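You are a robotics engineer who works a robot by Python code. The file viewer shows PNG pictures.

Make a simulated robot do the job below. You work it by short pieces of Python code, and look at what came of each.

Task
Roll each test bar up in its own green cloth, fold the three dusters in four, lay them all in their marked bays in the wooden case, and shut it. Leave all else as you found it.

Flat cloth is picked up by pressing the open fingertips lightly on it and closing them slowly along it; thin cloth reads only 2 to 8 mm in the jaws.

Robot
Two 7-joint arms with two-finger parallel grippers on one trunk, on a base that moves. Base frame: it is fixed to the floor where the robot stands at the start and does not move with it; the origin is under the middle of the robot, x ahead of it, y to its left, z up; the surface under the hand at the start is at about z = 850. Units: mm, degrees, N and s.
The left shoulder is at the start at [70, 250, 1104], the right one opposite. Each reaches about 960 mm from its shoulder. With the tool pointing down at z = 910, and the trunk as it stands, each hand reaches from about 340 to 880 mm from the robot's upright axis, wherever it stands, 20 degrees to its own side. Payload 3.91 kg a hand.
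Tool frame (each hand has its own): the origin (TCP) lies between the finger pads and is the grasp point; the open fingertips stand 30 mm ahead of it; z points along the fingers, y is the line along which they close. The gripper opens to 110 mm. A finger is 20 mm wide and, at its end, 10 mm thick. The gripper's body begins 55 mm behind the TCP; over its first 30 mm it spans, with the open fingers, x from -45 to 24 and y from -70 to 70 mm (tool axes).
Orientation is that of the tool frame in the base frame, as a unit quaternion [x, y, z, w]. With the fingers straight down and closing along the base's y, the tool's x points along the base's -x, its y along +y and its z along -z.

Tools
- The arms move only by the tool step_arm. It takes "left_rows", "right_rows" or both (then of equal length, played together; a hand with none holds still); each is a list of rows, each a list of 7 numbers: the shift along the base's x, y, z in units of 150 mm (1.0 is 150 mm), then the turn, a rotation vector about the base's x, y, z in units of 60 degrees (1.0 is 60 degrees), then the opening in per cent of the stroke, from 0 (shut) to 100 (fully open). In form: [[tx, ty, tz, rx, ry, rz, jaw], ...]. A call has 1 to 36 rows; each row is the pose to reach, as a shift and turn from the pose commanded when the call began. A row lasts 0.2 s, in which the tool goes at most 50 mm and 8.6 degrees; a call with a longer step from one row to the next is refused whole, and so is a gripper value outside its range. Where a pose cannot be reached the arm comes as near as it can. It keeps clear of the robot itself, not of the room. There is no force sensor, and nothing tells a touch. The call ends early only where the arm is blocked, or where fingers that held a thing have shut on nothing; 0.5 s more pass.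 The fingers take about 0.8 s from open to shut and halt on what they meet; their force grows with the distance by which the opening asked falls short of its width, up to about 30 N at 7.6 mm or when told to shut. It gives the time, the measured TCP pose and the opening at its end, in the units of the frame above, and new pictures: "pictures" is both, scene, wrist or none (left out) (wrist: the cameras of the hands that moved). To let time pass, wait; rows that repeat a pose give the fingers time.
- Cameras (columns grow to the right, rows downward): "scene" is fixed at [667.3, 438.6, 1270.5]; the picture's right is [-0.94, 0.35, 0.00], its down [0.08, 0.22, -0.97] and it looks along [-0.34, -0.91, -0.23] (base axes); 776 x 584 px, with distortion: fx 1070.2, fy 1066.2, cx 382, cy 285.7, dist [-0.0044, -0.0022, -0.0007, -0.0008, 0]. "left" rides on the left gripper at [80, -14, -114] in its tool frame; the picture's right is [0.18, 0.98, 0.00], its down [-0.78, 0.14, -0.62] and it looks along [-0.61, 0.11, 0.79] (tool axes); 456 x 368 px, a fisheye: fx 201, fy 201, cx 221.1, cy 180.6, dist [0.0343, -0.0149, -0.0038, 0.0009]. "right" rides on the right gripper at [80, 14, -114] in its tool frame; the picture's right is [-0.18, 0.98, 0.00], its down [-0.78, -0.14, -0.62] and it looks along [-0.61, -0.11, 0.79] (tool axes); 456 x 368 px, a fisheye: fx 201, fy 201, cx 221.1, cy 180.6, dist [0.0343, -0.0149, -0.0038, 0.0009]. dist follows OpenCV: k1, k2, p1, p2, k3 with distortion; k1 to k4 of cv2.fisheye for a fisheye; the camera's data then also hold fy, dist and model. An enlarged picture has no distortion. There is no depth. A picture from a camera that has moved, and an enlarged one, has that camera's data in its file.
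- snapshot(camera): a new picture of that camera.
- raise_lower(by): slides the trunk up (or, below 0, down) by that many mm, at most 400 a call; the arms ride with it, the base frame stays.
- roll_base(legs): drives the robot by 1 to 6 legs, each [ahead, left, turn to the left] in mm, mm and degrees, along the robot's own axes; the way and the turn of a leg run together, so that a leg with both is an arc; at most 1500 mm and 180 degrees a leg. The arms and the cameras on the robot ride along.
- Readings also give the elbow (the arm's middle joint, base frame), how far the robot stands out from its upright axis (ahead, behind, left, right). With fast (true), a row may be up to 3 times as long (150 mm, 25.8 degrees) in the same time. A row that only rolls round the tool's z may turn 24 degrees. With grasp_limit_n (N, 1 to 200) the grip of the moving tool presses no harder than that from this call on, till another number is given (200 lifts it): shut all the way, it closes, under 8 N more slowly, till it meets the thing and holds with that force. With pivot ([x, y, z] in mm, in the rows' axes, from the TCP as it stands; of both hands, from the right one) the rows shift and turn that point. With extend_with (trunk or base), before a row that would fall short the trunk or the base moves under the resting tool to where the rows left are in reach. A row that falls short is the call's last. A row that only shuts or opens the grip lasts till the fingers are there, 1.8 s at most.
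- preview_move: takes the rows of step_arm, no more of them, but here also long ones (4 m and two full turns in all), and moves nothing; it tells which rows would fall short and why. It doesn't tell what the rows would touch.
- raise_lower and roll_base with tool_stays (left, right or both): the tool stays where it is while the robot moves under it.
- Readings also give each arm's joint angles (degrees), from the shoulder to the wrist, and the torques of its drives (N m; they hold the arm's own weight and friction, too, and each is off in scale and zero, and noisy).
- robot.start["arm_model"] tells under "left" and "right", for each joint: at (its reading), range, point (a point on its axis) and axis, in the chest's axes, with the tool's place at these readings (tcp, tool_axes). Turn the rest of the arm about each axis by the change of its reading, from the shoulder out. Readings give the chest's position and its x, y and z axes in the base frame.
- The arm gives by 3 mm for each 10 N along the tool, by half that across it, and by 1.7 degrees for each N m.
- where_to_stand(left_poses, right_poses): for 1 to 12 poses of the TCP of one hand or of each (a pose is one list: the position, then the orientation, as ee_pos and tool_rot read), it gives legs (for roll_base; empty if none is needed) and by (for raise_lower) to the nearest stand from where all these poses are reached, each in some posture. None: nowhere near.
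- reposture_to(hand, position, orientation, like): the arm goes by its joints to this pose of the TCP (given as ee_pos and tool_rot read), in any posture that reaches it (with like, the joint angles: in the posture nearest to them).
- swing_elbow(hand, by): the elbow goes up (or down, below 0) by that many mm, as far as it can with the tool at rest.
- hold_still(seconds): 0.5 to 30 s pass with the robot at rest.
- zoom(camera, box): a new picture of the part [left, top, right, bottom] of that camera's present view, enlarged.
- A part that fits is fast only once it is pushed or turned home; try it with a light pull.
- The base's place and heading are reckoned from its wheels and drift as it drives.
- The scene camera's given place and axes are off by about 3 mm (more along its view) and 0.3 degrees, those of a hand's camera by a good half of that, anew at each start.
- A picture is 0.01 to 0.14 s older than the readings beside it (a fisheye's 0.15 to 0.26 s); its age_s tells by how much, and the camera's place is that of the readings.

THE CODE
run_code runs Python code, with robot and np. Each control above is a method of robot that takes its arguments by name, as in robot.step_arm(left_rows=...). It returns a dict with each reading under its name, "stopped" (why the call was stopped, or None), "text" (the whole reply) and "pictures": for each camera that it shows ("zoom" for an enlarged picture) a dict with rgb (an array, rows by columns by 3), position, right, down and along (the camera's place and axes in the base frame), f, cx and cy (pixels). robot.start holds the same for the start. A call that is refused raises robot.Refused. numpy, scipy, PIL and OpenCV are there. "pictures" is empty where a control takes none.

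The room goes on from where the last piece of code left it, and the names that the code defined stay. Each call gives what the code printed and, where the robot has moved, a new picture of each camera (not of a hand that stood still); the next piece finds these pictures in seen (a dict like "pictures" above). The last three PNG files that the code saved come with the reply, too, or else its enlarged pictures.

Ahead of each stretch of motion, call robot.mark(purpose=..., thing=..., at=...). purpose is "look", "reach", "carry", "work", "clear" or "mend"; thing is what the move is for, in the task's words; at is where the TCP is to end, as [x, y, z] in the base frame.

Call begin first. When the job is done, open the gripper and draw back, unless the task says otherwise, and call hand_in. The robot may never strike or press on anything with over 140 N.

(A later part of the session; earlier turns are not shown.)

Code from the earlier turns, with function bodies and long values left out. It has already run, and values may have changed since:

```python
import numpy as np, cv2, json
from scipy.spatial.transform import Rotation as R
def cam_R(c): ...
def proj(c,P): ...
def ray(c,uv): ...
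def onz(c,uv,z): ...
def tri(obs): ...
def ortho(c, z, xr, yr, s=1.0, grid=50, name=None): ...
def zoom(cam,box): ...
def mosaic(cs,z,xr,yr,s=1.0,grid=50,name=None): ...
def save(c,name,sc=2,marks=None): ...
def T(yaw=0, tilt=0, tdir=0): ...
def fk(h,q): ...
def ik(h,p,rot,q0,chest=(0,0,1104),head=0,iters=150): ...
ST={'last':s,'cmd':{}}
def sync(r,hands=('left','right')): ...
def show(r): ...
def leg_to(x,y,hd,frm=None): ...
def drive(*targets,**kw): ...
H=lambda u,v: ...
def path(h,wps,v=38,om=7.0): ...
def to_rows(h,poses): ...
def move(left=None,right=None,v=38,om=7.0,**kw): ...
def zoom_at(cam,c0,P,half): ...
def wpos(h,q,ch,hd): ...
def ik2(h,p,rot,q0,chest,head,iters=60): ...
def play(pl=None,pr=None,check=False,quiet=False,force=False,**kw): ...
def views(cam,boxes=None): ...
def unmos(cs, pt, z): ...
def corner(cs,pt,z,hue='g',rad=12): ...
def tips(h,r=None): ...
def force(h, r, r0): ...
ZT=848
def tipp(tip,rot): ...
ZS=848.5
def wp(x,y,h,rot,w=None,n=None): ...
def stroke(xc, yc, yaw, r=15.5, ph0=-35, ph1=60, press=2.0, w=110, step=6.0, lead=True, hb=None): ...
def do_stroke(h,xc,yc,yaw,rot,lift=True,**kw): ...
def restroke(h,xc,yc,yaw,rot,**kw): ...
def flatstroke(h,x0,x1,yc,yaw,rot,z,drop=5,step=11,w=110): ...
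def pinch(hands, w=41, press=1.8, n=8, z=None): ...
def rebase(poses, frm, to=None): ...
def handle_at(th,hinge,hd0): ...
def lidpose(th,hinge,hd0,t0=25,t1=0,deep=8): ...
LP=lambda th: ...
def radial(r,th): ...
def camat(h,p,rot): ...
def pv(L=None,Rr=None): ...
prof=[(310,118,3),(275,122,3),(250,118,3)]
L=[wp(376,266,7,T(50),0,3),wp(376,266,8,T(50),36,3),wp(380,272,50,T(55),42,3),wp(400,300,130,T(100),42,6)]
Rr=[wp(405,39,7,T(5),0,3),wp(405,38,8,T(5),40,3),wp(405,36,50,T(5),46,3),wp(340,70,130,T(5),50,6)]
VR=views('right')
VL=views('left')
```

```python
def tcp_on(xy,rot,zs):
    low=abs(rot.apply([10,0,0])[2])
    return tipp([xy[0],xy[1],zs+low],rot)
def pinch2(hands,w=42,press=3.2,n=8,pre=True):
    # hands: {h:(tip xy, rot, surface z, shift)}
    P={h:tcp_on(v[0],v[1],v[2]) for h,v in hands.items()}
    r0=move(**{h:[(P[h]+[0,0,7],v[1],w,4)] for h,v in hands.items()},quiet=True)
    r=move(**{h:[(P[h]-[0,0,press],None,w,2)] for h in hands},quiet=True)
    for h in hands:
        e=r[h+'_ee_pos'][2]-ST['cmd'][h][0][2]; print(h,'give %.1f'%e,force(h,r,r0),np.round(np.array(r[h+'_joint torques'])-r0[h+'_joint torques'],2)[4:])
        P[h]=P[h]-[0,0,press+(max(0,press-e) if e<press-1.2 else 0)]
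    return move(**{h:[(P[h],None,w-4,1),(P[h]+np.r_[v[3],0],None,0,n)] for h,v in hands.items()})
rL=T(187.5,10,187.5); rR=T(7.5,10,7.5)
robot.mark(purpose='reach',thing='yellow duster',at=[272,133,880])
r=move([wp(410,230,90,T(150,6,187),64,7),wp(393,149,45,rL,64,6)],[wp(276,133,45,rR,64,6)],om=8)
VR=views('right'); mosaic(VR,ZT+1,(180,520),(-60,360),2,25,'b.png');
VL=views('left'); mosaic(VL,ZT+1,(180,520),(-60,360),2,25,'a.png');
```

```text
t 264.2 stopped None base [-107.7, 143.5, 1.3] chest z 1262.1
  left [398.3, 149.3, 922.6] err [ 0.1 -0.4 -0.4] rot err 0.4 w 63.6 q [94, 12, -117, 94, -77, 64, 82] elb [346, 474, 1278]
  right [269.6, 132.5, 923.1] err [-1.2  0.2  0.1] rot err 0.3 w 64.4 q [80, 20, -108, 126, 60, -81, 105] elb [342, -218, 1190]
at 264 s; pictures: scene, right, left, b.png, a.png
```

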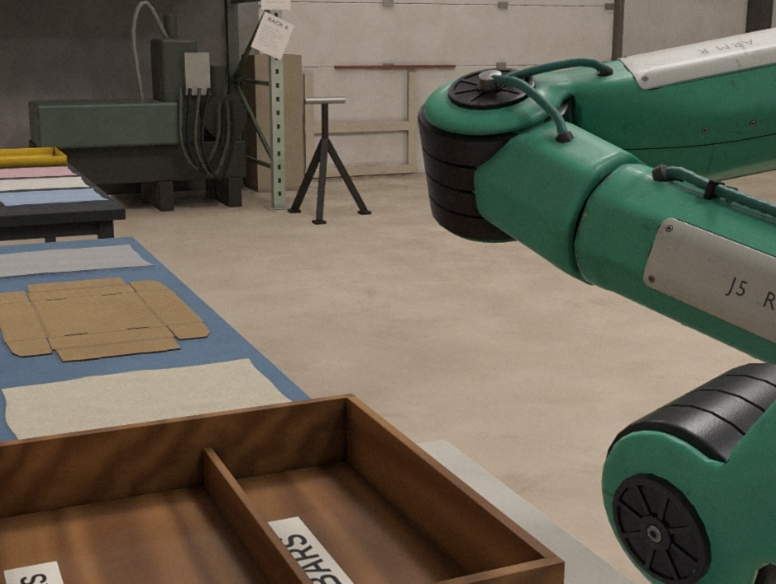

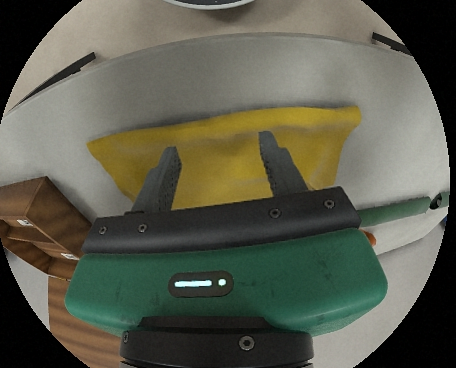

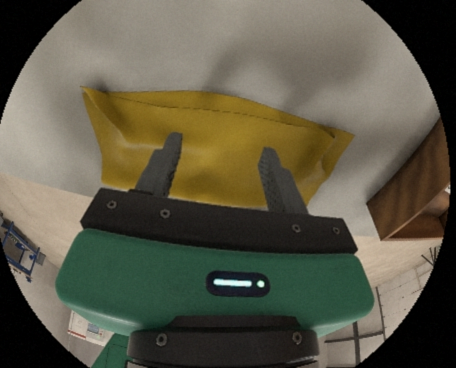

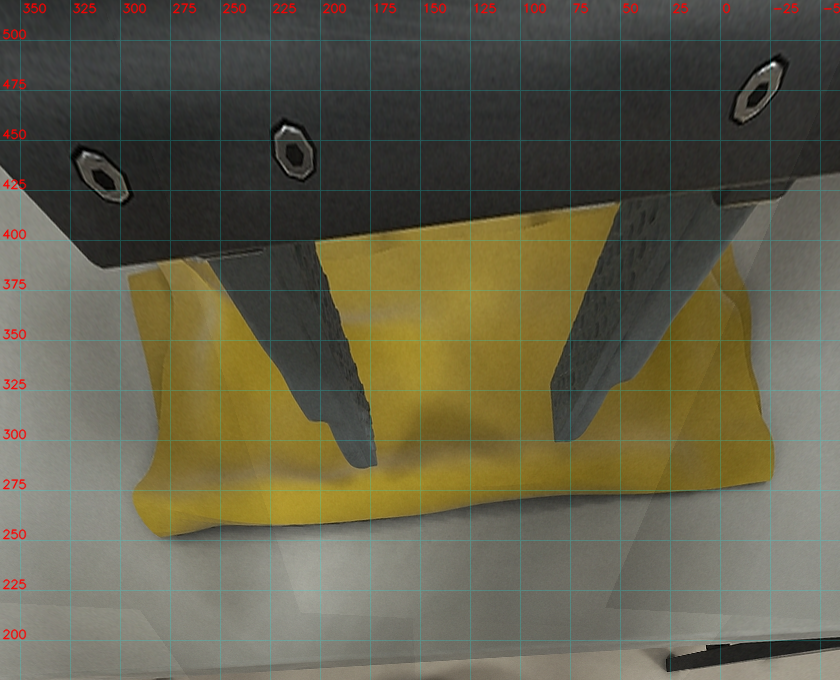

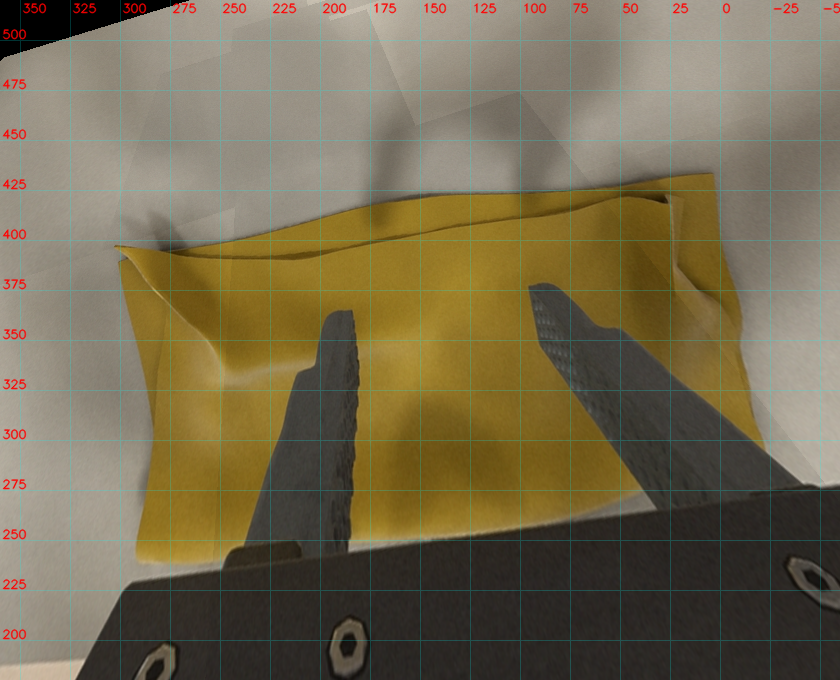

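```python
robot.mark(purpose='work',thing='yellow duster',at=[275,133,880])
r=pinch2({'left':([388,150],rL,849.3,[0,0]),'right':([280,133],rR,850.3,[0,0])},w=64,press=3.8,n=11)
VR=views('right'); mosaic(VR,ZT+1,(180,520),(-60,360),2,25,'b.png');
VL=views('left'); mosaic(VL,ZT+1,(180,520),(-60,360),2,25,'a.png');
```

```text
left give 2.8 [0.  1.7 8. ] [ 0.01 -0.1  -0.1 ]
right give 3.8 [ 1.6 -0.6  8.8] [0.34 0.45 0.  ]
time_s: 270.5
left_ee_pos: [393.8, 150.1, 880.2]
left_tool_rot: [0.994, 0.064, -0.09, 0.005]
left_width: 15.0
left_joint angles: [89.8, 11.6, -119.4, 92.3, -80.0, 61.7, 81.7]
left_joint torques: [24.84, -0.62, 7.28, -0.67, -0.17, -0.12, -0.05]
left_elbow: [346.9, 467.9, 1252.1]
right_ee_pos: [273.9, 133.1, 881.8]
right_tool_rot: [-0.067, 0.994, 0.005, 0.089]
right_width: 15.0
right_joint angles: [76.3, 19.9, -110.8, 122.5, 54.5, -78.9, 103.9]
right_joint torques: [17.5, -0.58, 6.33, 3.64, 0.02, -0.01, 0.19]
right_elbow: [338.1, -214.0, 1166.0]
left joints allow a turn about the tool's z of: [250.0, -90.0]
right joints allow a turn about the tool's z of: [110.0, -300.0]
trunk travel left (down, up): [-698.0, 242.0]
robot x, y, heading: [-107.7, 143.5, 1.3]
stands out: [630.0, 290.0, 390.0, 440.0]
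chest position: [-105.5, 143.5, 1262.6]
chest axes: [[0.9997, 0.0236, -0.0039], [-0.0236, 0.9997, 0.0002], [0.0039, -0.0001, 1.0]]
stopped in row 9 (right hand): the held thing left the tool; the commanded pose is now the measured one
t 270.5 stopped stopped in row 9 (right hand): the held thing left the tool; the commanded pose is now the measured one base [-107.7, 143.5, 1.3] chest z 1262.6
  left [393.8, 150.1, 880.2] err [ 0.6 -0.6  3.4] rot err 0.4 w 15.0 q [90, 12, -119, 92, -80, 62, 82] elb [347, 468, 1252]
  right [273.9, 133.1, 881.8] err [-0.9  0.8  4. ] rot err 0.3 w 15.0 q [76, 20, -111, 122, 54, -79, 104] elb [338, -214, 1166]
Traceback (most recent call last):
  File "code98", line 3, in <module>
    r=pinch2({'left':([388,150],rL,849.3,[0,0]),'right':([280,133],rR,850.3,[0,0])},w=64,press=3.8,n=11)
  File "code97", line 13, in pinch2
    return move(**{h:[(P[h],None,w-4,1),(P[h]+np.r_[v[3],0],None,0,n)] for h,v in hands.items()})
  File "code11", line 43, in move
    return play(path('left',left,v,om) if left else None,path('right',right,v,om) if right else None,**kw)
  File "code18", line 14, in play
    print(r['text']); show(r); sync(r,list(ps)); raise RuntimeError('move ended early')
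                                                 ^^^^^^^^^^^^^^^^^^^^^^^^^^^^^^^^^^^^^^
RuntimeError: move ended early
at 270 s; pictures: scene, right, left
```

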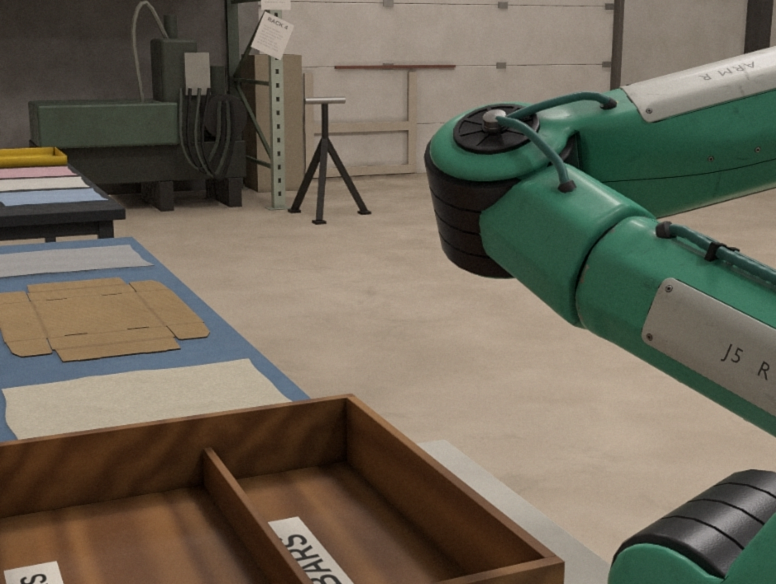

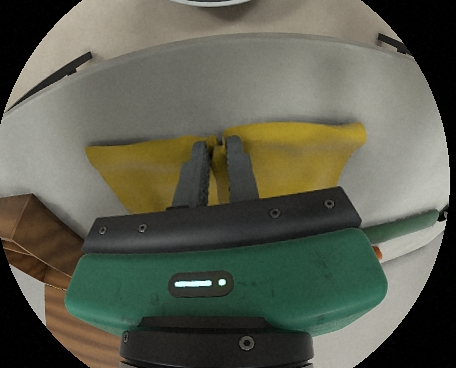

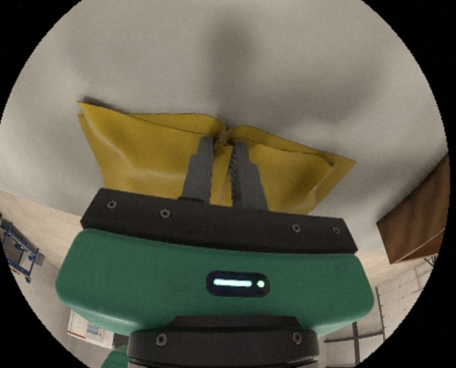

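```python
sync(ST['last']); 
for h in ('left','right'): ST['cmd'][h][2]=15
pl=ST['cmd']['left'][0]-[0,0,2.5]; pr=ST['cmd']['right'][0]-[0,0,2.5]
r=move([(pl,rL,11,1),(pl,rL,0,2)],[(pr,rR,11,1),(pr,rR,0,2)])
VR=views('right'); mosaic(VR,ZT+1,(180,520),(-60,360),2,25,'b.png');
VL=views('left'); mosaic(VL,ZT+1,(180,520),(-60,360),2,25,'a.png');
zl=zoom('left',[170,100,280,200]);zr=zoom('right',[165,100,275,200])
save(np.hstack([zl['rgb'],zr['rgb']]),'c.png',1.3)
```

```text
t 271.6 stopped None base [-107.7, 143.5, 1.3] chest z 1262.9
  left [393.6, 149.5, 879.6] err [-0.2 -0.6  1.9] rot err 0.4 w 10.1 q [90, 12, -120, 92, -81, 61, 82] elb [347, 468, 1251]
  right [273.5, 133.9, 881.7] err [-0.4  0.8  2.4] rot err 0.4 w 7.4 q [76, 20, -111, 122, 54, -79, 104] elb [338, -214, 1165]
at 272 s; pictures: scene, right, left, b.png, a.png, c.png
```

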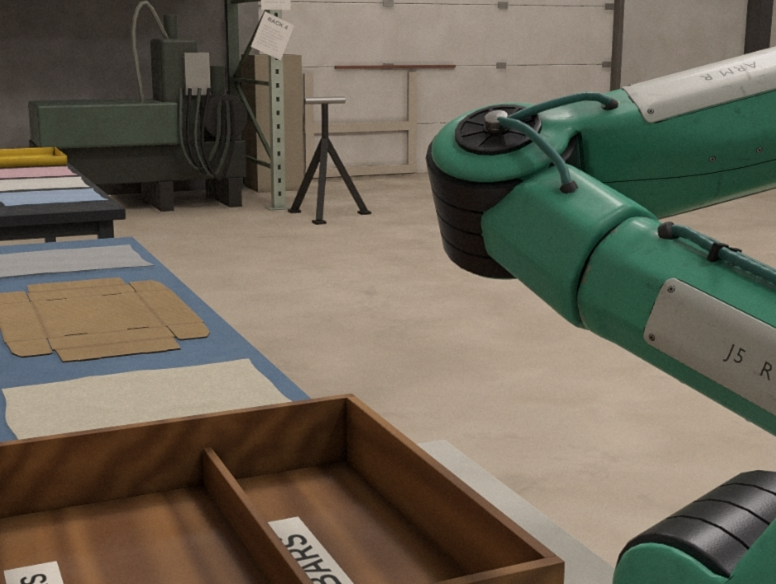

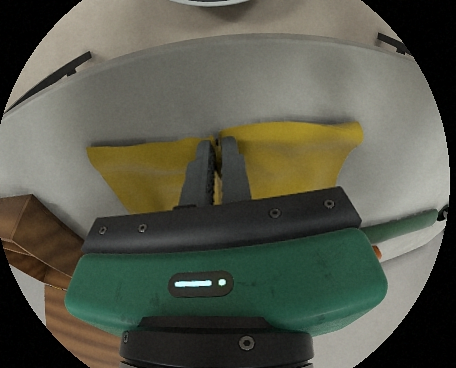

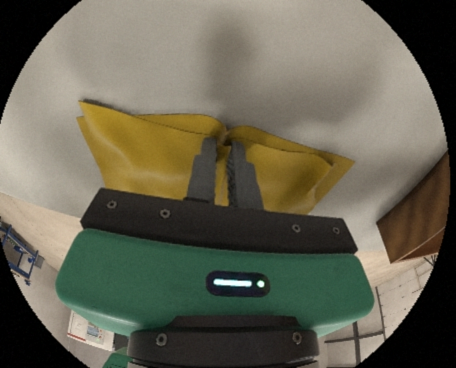

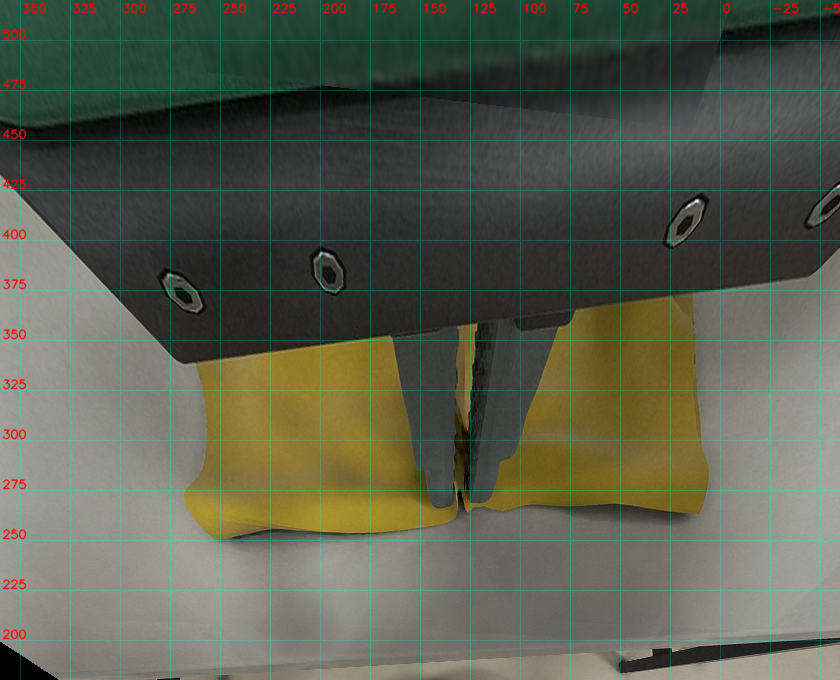

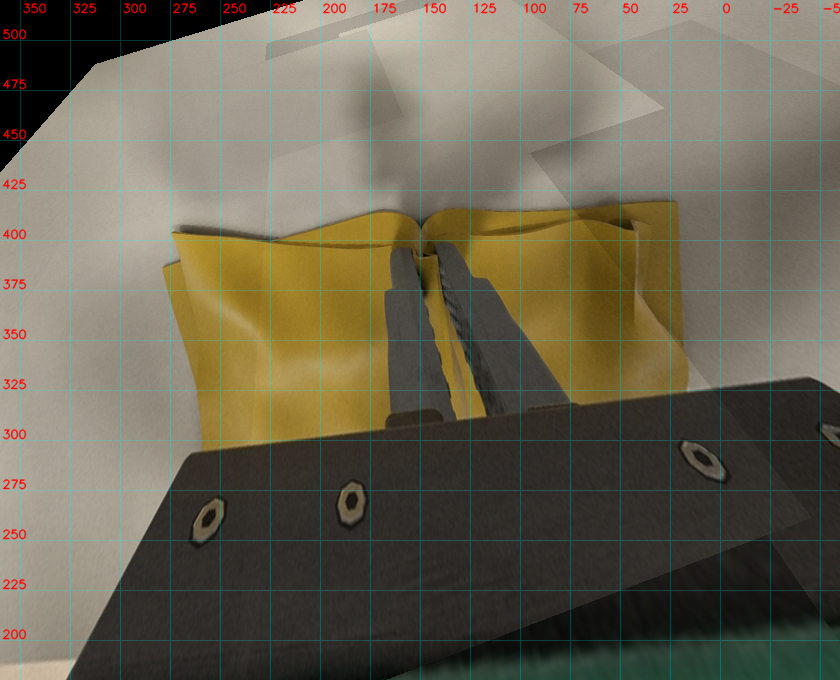

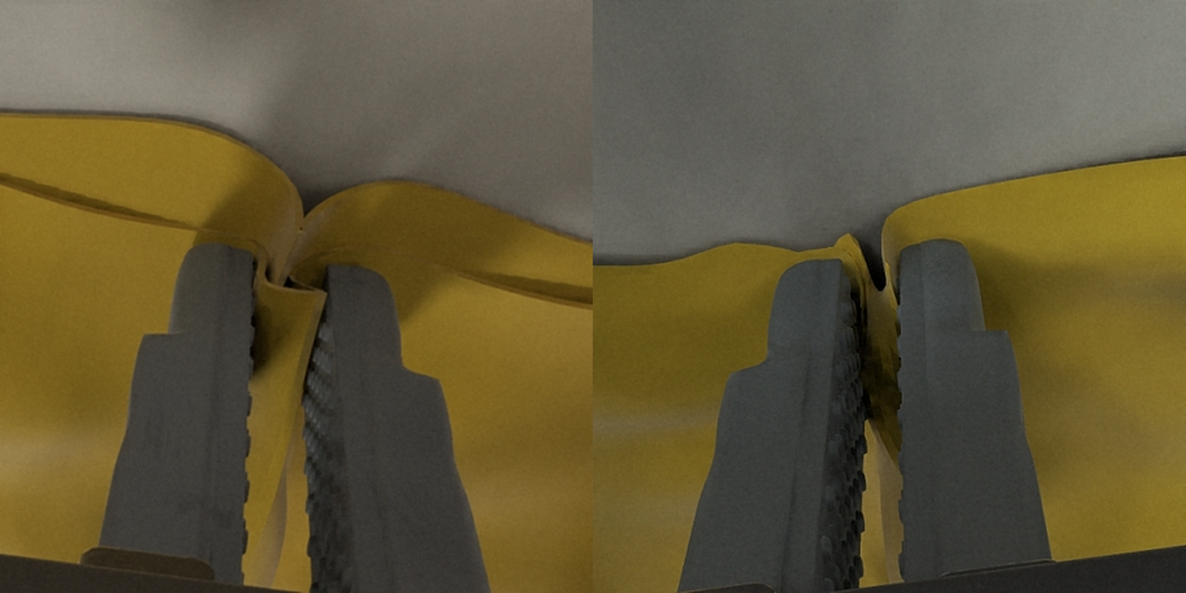

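```python
pl=ST['cmd']['left'][0]; pr=ST['cmd']['right'][0]
r=move([(pl+[0,0,8],rL,0,3),(pl+[0,0,55],rL,0,4)],[(pr+[0,0,8],rR,0,3),(pr+[0,0,55],rR,0,4)])
zl=zoom('left',[130,60,320,200]);zr=zoom('right',[125,60,315,200])
save(np.hstack([zl['rgb'],zr['rgb']]),'c.png',1.5)
```

```text
t 273.5 stopped None base [-107.7, 143.5, 1.3] chest z 1262.3
  left [394.0, 150.0, 932.0] err [ 0.2 -0.1 -0.7] rot err 0.2 w 9.9 q [94, 13, -117, 96, -78, 65, 83] elb [345, 479, 1283]
  right [274.1, 133.2, 934.1] err [ 0.2  0.1 -0.2] rot err 0.4 w 7.0 q [81, 21, -107, 126, 61, -82, 104] elb [344, -218, 1197]
at 274 s; pictures: scene, right, left, c.png
```

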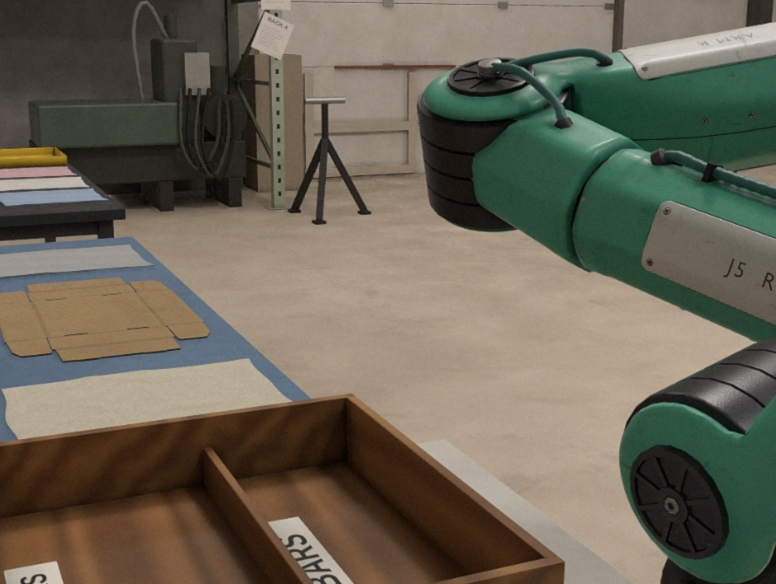

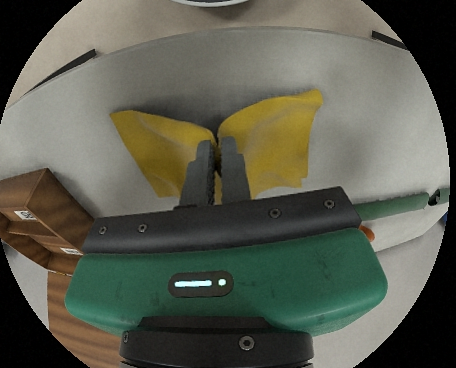

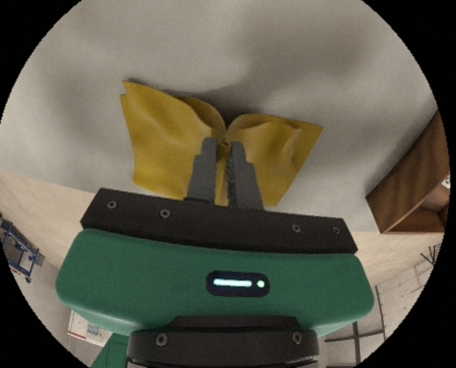

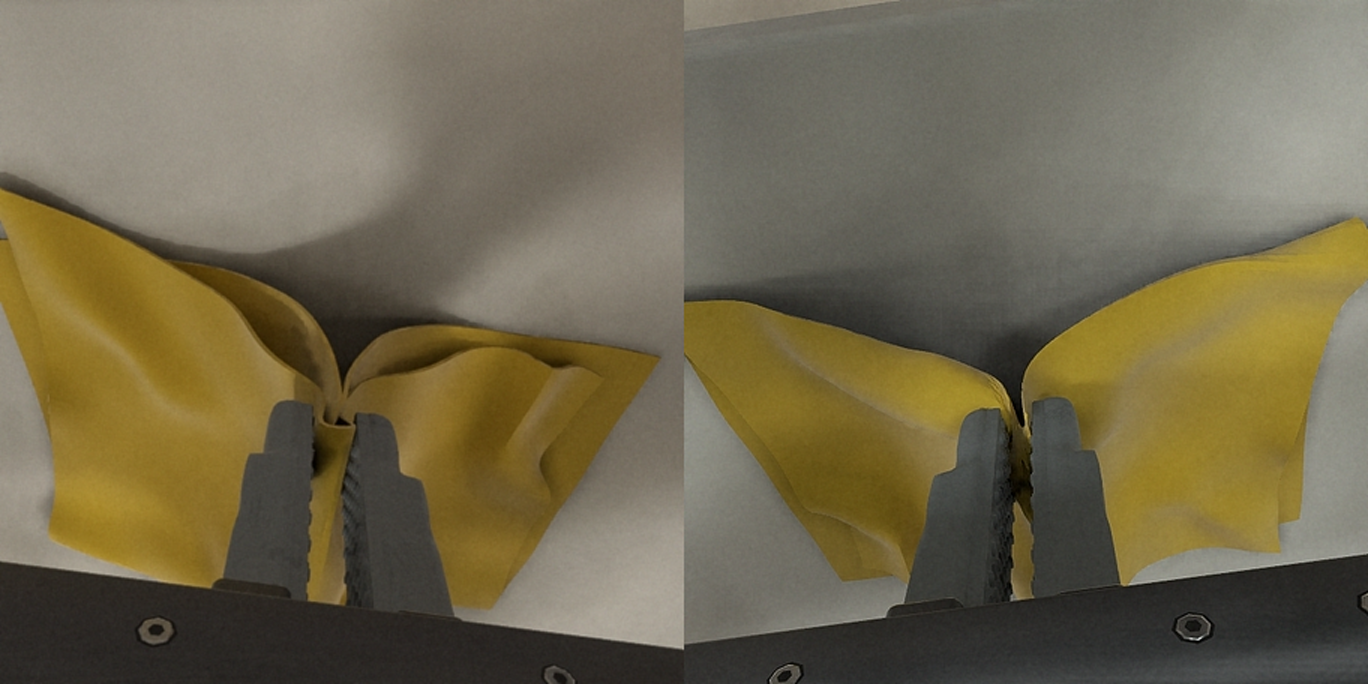

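```python
def pair(cx,cy,h,yaw,gap=109,t=10,roll=0,w=0,n=None,off=(0,0)):
    # two hands on one crease that runs along 'yaw'; left hand far, right hand near; roll leans both about the crease
    u=np.array([np.cos(np.radians(yaw)),np.sin(np.radians(yaw)),0]); Q=R.from_rotvec(u*np.radians(roll))
    a=np.array([cx,cy,0])+u*gap/2; b=np.array([cx,cy,0])-u*gap/2
    return wp(a[0],a[1],h,Q*T(180+yaw,t,180+yaw),w,n),wp(b[0],b[1],h+1,Q*T(yaw,t,yaw),w,n)
def pairs(lst,**kw):
    ps=[pair(*a[:4],**a[4]) for a in lst]; return move([p[0] for p in ps],[p[1] for p in ps],**kw)
r=pairs([(334,136,110,8.5,dict(n=3)),(332,122,158,7,dict(n=3))])
zl=zoom('left',[130,60,320,200]);zr=zoom('right',[125,60,315,200])
save(np.hstack([zl['rgb'],zr['rgb']]),'c.png',1.5)
```

```text
t 275.3 stopped None base [-107.7, 143.5, 1.3] chest z 1262.3
  left [391.9, 129.5, 1035.3] err [ 0.6  0.2 -0.7] rot err 0.2 w 9.9 q [102, 13, -110, 98, -70, 72, 84] elb [338, 477, 1338]
  right [272.7, 114.0, 1037.0] err [-0.  -0.7 -0. ] rot err 0.3 w 7.0 q [90, 24, -97, 133, 75, -87, 104] elb [341, -244, 1260]
at 275 s; pictures: scene, right, left, c.png
```

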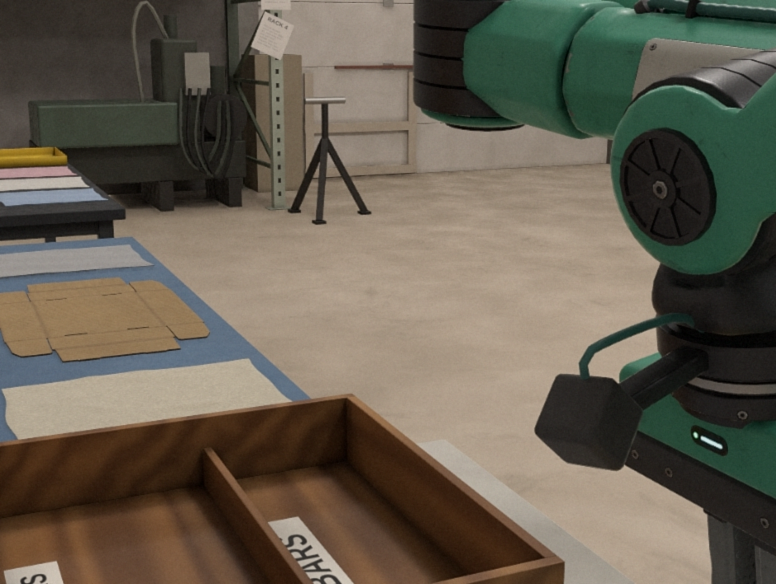

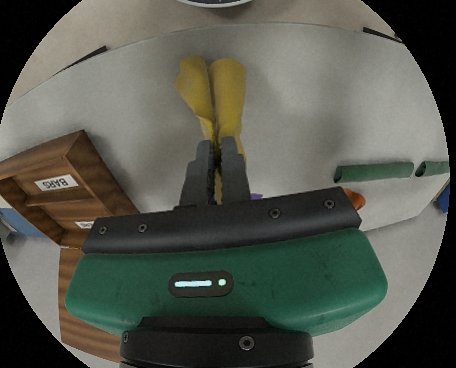

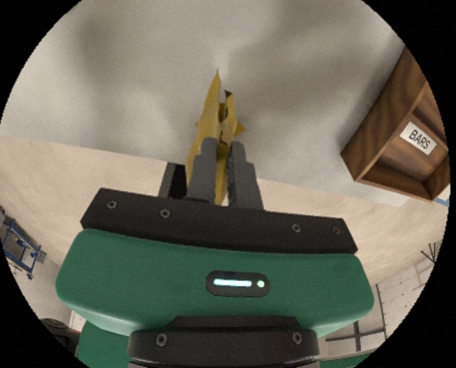

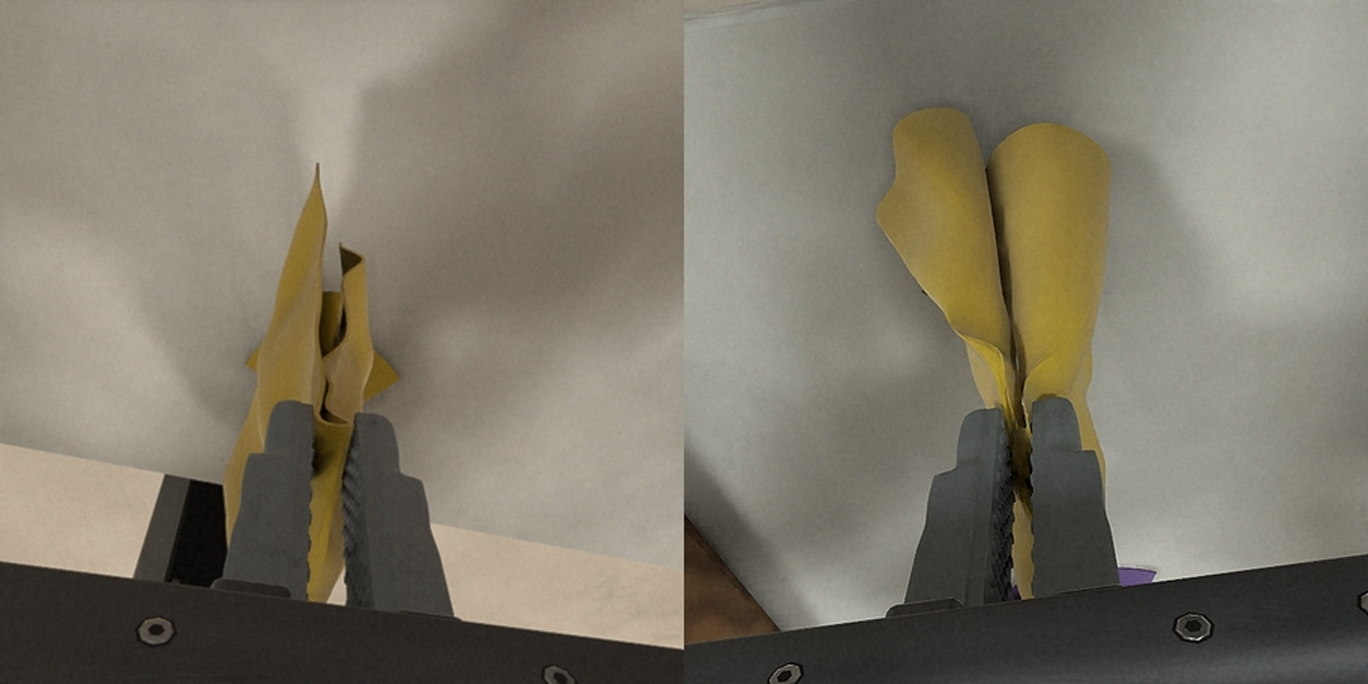

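```python
zl=zoom('left',[185,55,260,175]);zl2=zoom('left',[200,120,245,175])
save(np.hstack([zl['rgb'],zl2['rgb']]),'c.png',1.7)
print(onz(zl,[(228,228)],848))
zr=zoom('right',[160,40,270,170]); save(zr,'b.png',1.7)
```

```text
[[343.67172976 117.79670937 848.        ]]
at 277 s; pictures: c.png, b.png
```

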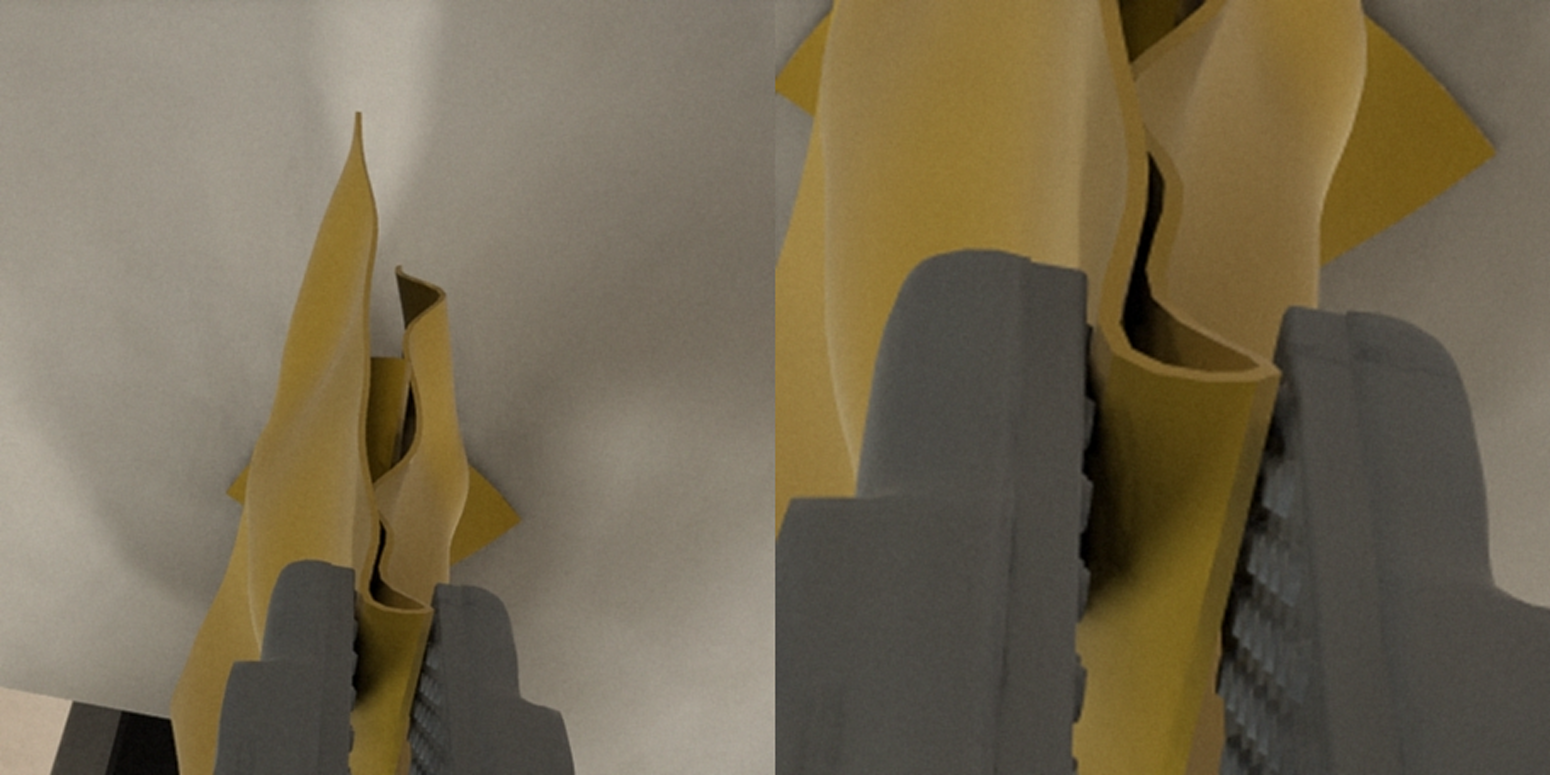

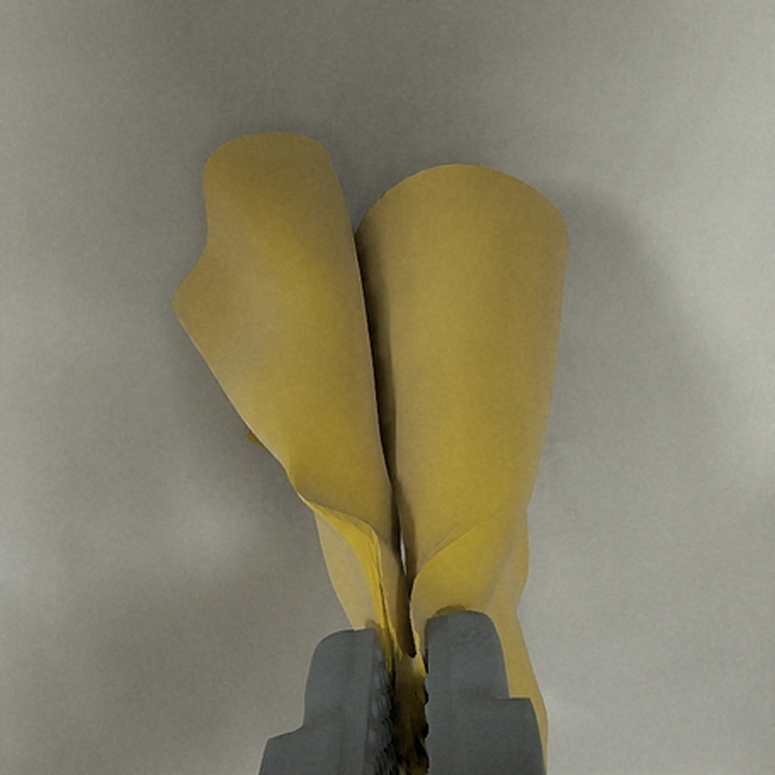

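```python
A=np.array([278,115,1022.])
for uv in [(388/1.7,357/1.7),(358/1.7,113/1.7),(399/1.7,267/1.7)]:
    D=ray(zl,[uv])[0]; p=zl['position']
    print([ (np.round(p+D*t).astype(int).tolist(),int(np.linalg.norm(p+D*t-A))) for t in (200,220,240,260,280,300)])
print(onz(zl,[(519/1.7,519/1.7),(227/1.7,492/1.7)],848))
print(zl['position'])
```

```text
[([402, 134, 954], 142), ([393, 131, 936], 144), ([385, 129, 918], 149), ([376, 127, 900], 157), ([368, 125, 882], 166), ([359, 122, 864], 177)]
[([431, 148, 942], 175), ([426, 147, 923], 180), ([420, 146, 903], 187), ([414, 146, 884], 196), ([409, 145, 865], 206), ([403, 144, 846], 218)]
[([414, 136, 949], 155), ([407, 134, 930], 159), ([400, 132, 912], 165), ([392, 130, 893], 172), ([385, 128, 874], 182), ([378, 126, 856], 193)]
[[316.79681792  68.45111287 848.        ]
 [298.38750785 152.61186062 848.        ]]
[ 486.5  156.2 1133.9]
at 277 s; pictures: none, as the robot has not moved
```

```python
robot.mark(purpose='mend',thing='yellow duster',at=[392,129,980])
u7=np.array([np.cos(np.radians(7)),np.sin(np.radians(7)),0])
def farpose(ang,rad=109,deep=0):
    # far tip on an arc about the near pinch, ang degrees below level
    c=np.array([277.9,115.4,ZS+159]); rot=T(187,10+ang*0.8,187)
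    tip=c+u7*rad*np.cos(np.radians(ang))-np.array([0,0,rad*np.sin(np.radians(ang))])+rot.apply([0,0,deep])
    return tipp(tip,rot),rot
r=move([(*farpose(14),0,3),(*farpose(16),22,2),(*farpose(18),40,2)])
zl=zoom('left',[170,55,275,200]); zr=zoom('right',[160,40,270,170])
save(np.hstack([zl['rgb'],zr['rgb']]),'c.png',1.7)
```

```text
t 278.2 stopped None base [-107.7, 143.5, 1.3] chest z 1262.3
  left [393.4, 129.2, 1000.8] err [ 0.3 -0.3 -0.3] rot err 0.4 w 39.7 q [95, 12, -109, 89, -60, 77, 74] elb [346, 472, 1289]
  right [272.7, 114.1, 1036.6] err [-0.  -0.6 -0.4] rot err 0.3 w 7.0 q [90, 24, -97, 133, 75, -87, 104] elb [341, -243, 1260]
at 278 s; pictures: scene, left, c.png
```

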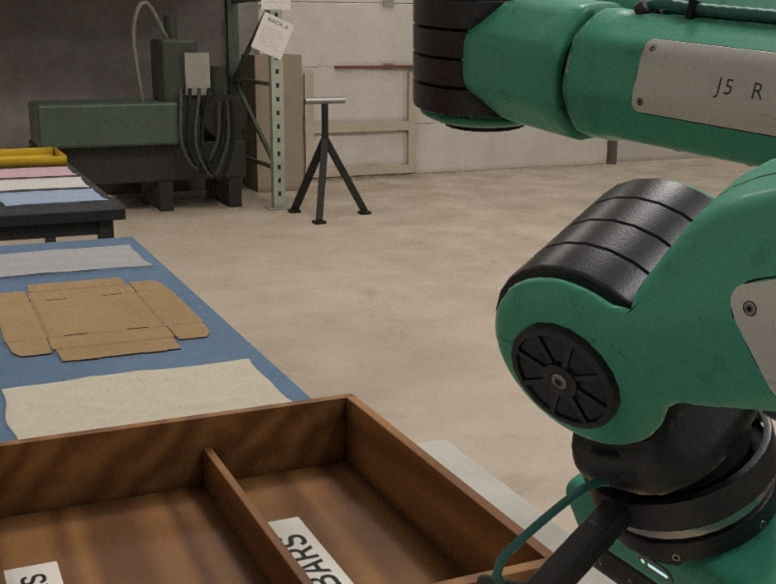

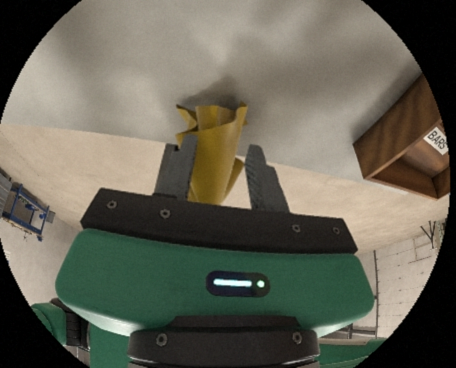

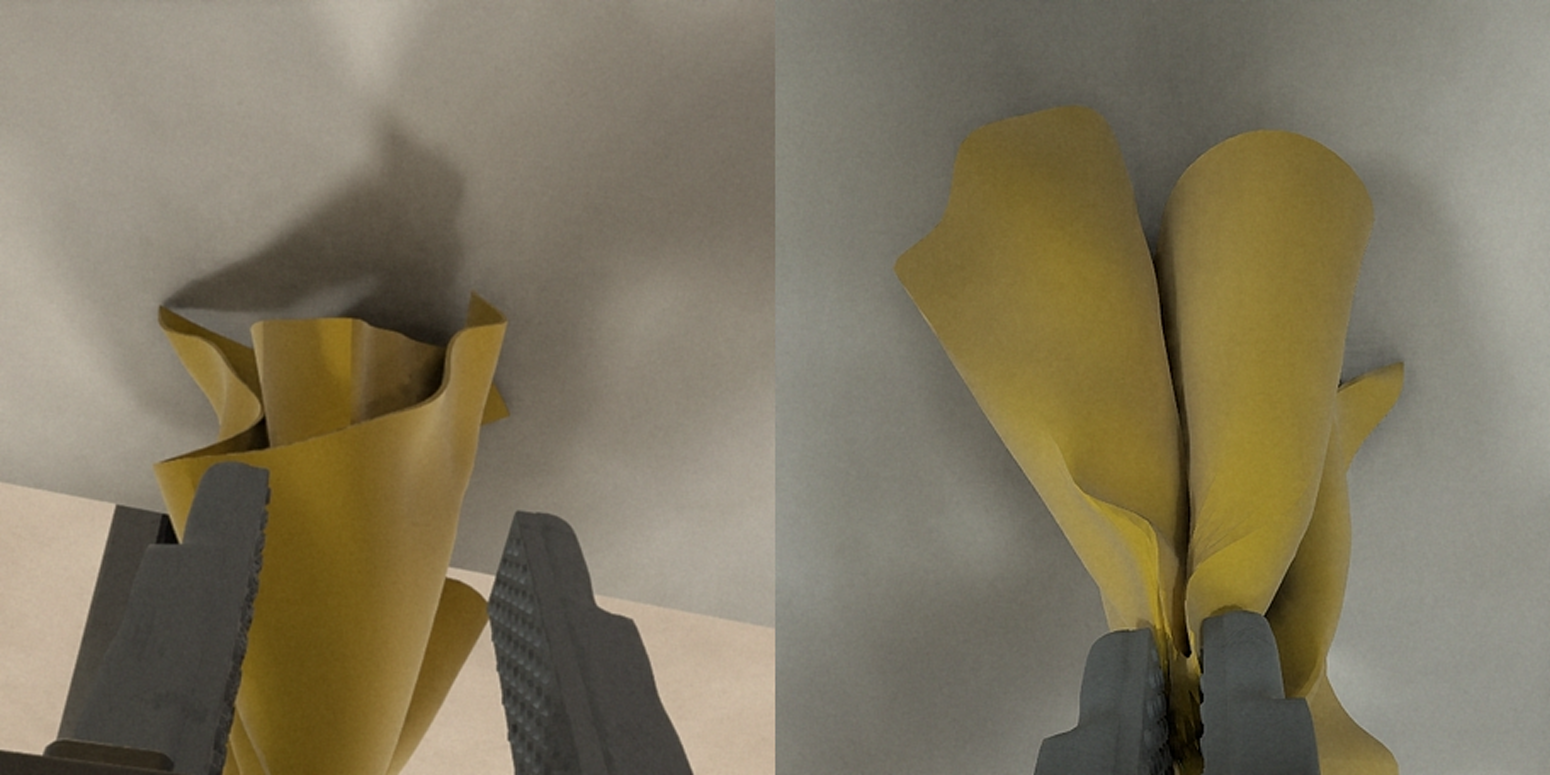

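```python
def onplane(c,uv,p0,n):
    D=ray(c,[uv])[0]; p=np.array(c['position']); return p+D*((np.array(p0)-p)@n)/(D@n)
for nm,uv in [('outer',(320,437)),('inner',(315,320)),('outer L',(156,462)),('outer R',(445,385))]:
    D=ray(zl,[np.array(uv)/1.7])[0]; p=zl['position']
    print(nm,[ (np.round(p+D*t).astype(int).tolist(),int(np.linalg.norm(p+D*t-A))) for t in (160,180,200,220,240,260)])
print(onz(zl,np.array([(160,306),(473,292),(510,417)])/1.7,850))
Sn=robot.snapshot(camera='scene')['pictures']['scene']; print(proj(Sn,[[380,125,950],[278,115,1000]]))
```

```text
outer [([392, 142, 965], 130), ([377, 140, 951], 124), ([362, 138, 938], 121), ([348, 136, 925], 121), ([333, 133, 911], 124), ([318, 131, 898], 131)]
inner [([404, 147, 952], 147), ([391, 145, 937], 144), ([377, 144, 922], 143), ([364, 142, 908], 145), ([351, 141, 893], 150), ([338, 139, 878], 158)]
outer L [([385, 167, 972], 128), ([369, 168, 960], 122), ([353, 169, 947], 118), ([338, 170, 935], 118), ([322, 171, 922], 122), ([306, 172, 910], 128)]
outer R [([403, 124, 958], 140), ([390, 120, 943], 136), ([376, 116, 929], 135), ([363, 111, 915], 136), ([350, 107, 900], 141), ([336, 103, 886], 148)]
[[302.27095348 181.13586801 850.        ]
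 [338.26322727  96.48122781 850.        ]
 [296.96500994  67.07558352 850.        ]]
[[753.23844778 797.48009099]
 [929.10017865 635.57281828]]
at 279 s; pictures: none, as the robot has not moved
```

```python
rot=T(197,45,197); tipT=np.array([330,131.5,922.])
r=move([(tipp(tipT-rot.apply([0,0,62]),T(193,36,193)),T(193,36,193),84,4),(tipp(tipT,rot),rot,84,4)])
zl=zoom('left',[130,55,320,215]); zr=zoom('right',[150,40,290,180])
save(np.hstack([zl['rgb'],zr['rgb']]),'c.png',1.7)
```

```text
t 281.4 stopped None base [-107.7, 143.5, 1.3] chest z 1262.3
  left [350.3, 137.5, 942.4] err [ 0.  -0.2 -0.8] rot err 0.2 w 84.0 q [83, 16, -108, 85, -49, 77, 73] elb [337, 496, 1210]
  right [272.7, 114.3, 1036.6] err [-0.  -0.4 -0.4] rot err 0.3 w 7.0 q [90, 24, -97, 133, 75, -87, 104] elb [341, -243, 1260]
at 281 s; pictures: scene, left, c.png
```

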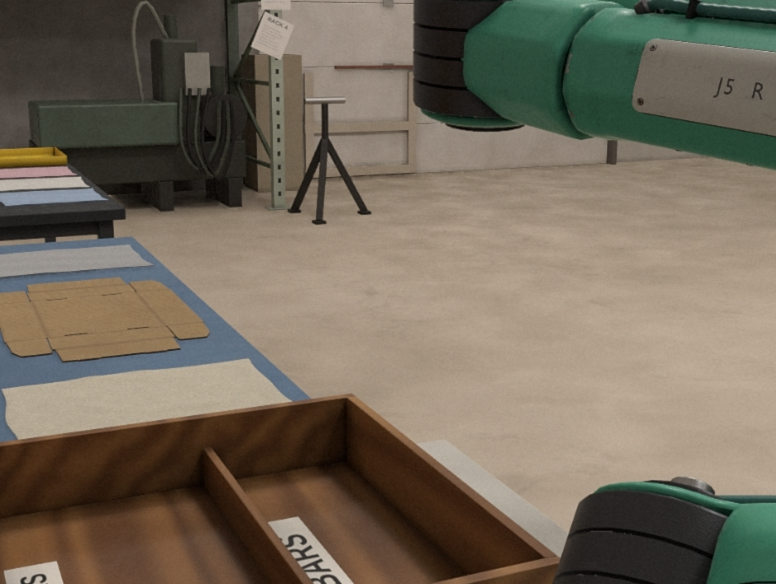

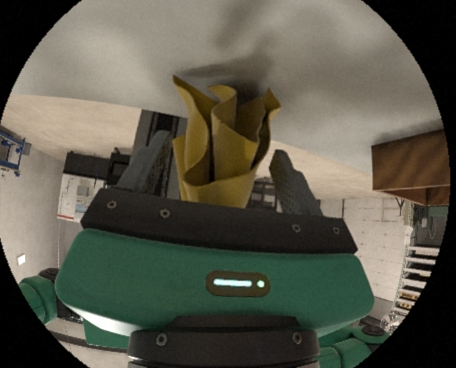

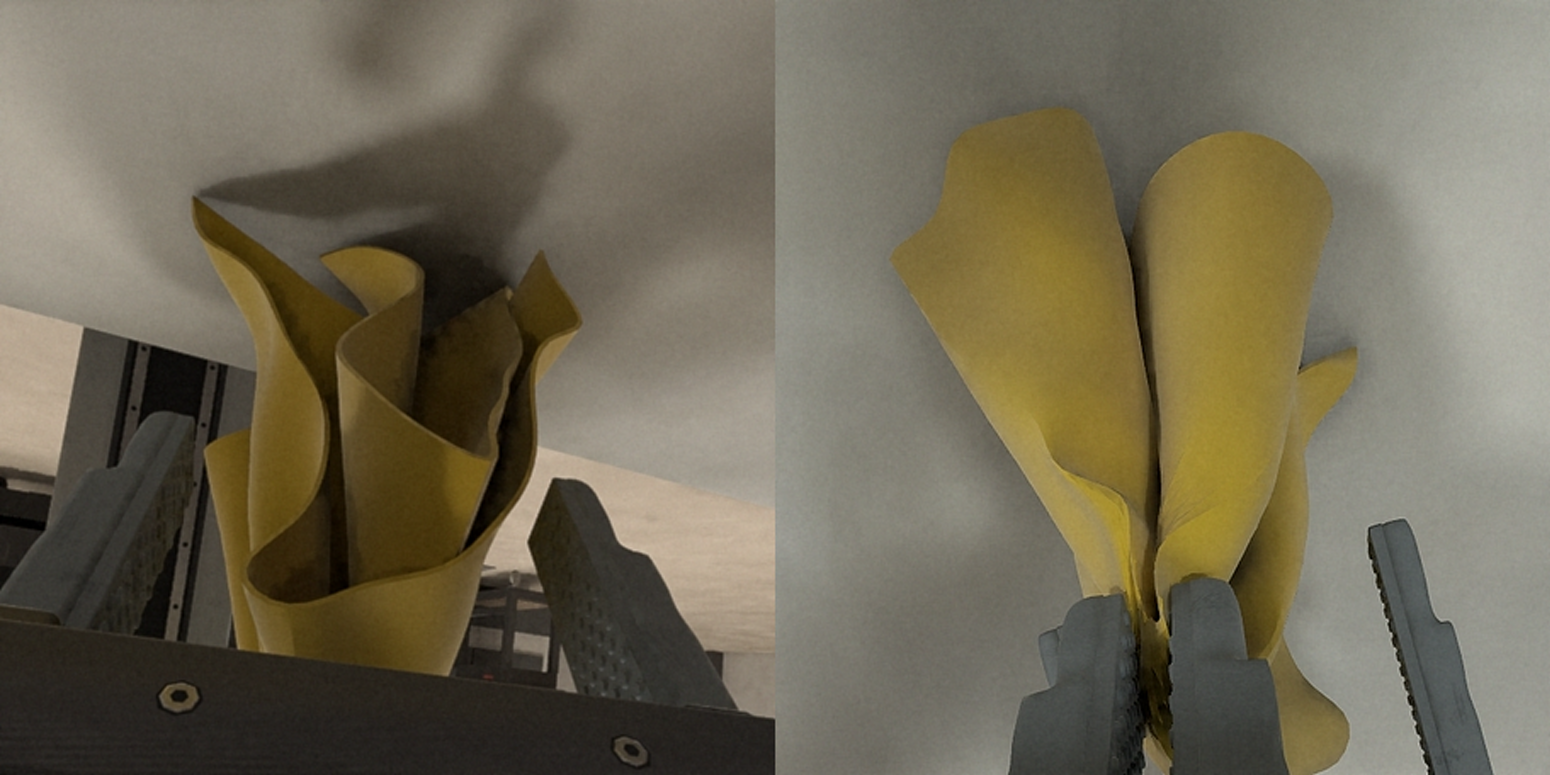

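```python
cl=robot.snapshot(camera='left')['pictures']['left']
cr=robot.snapshot(camera='right')['pictures']['right']
save(cl,'a.png',2); save(cr,'b.png',2)
z=zoom('left',[130,90,330,290]); save(z,'c.png',1)
print(z['rgb'].shape)
```

```text
(456, 456, 3)
at 281 s; pictures: a.png, b.png, c.png
```

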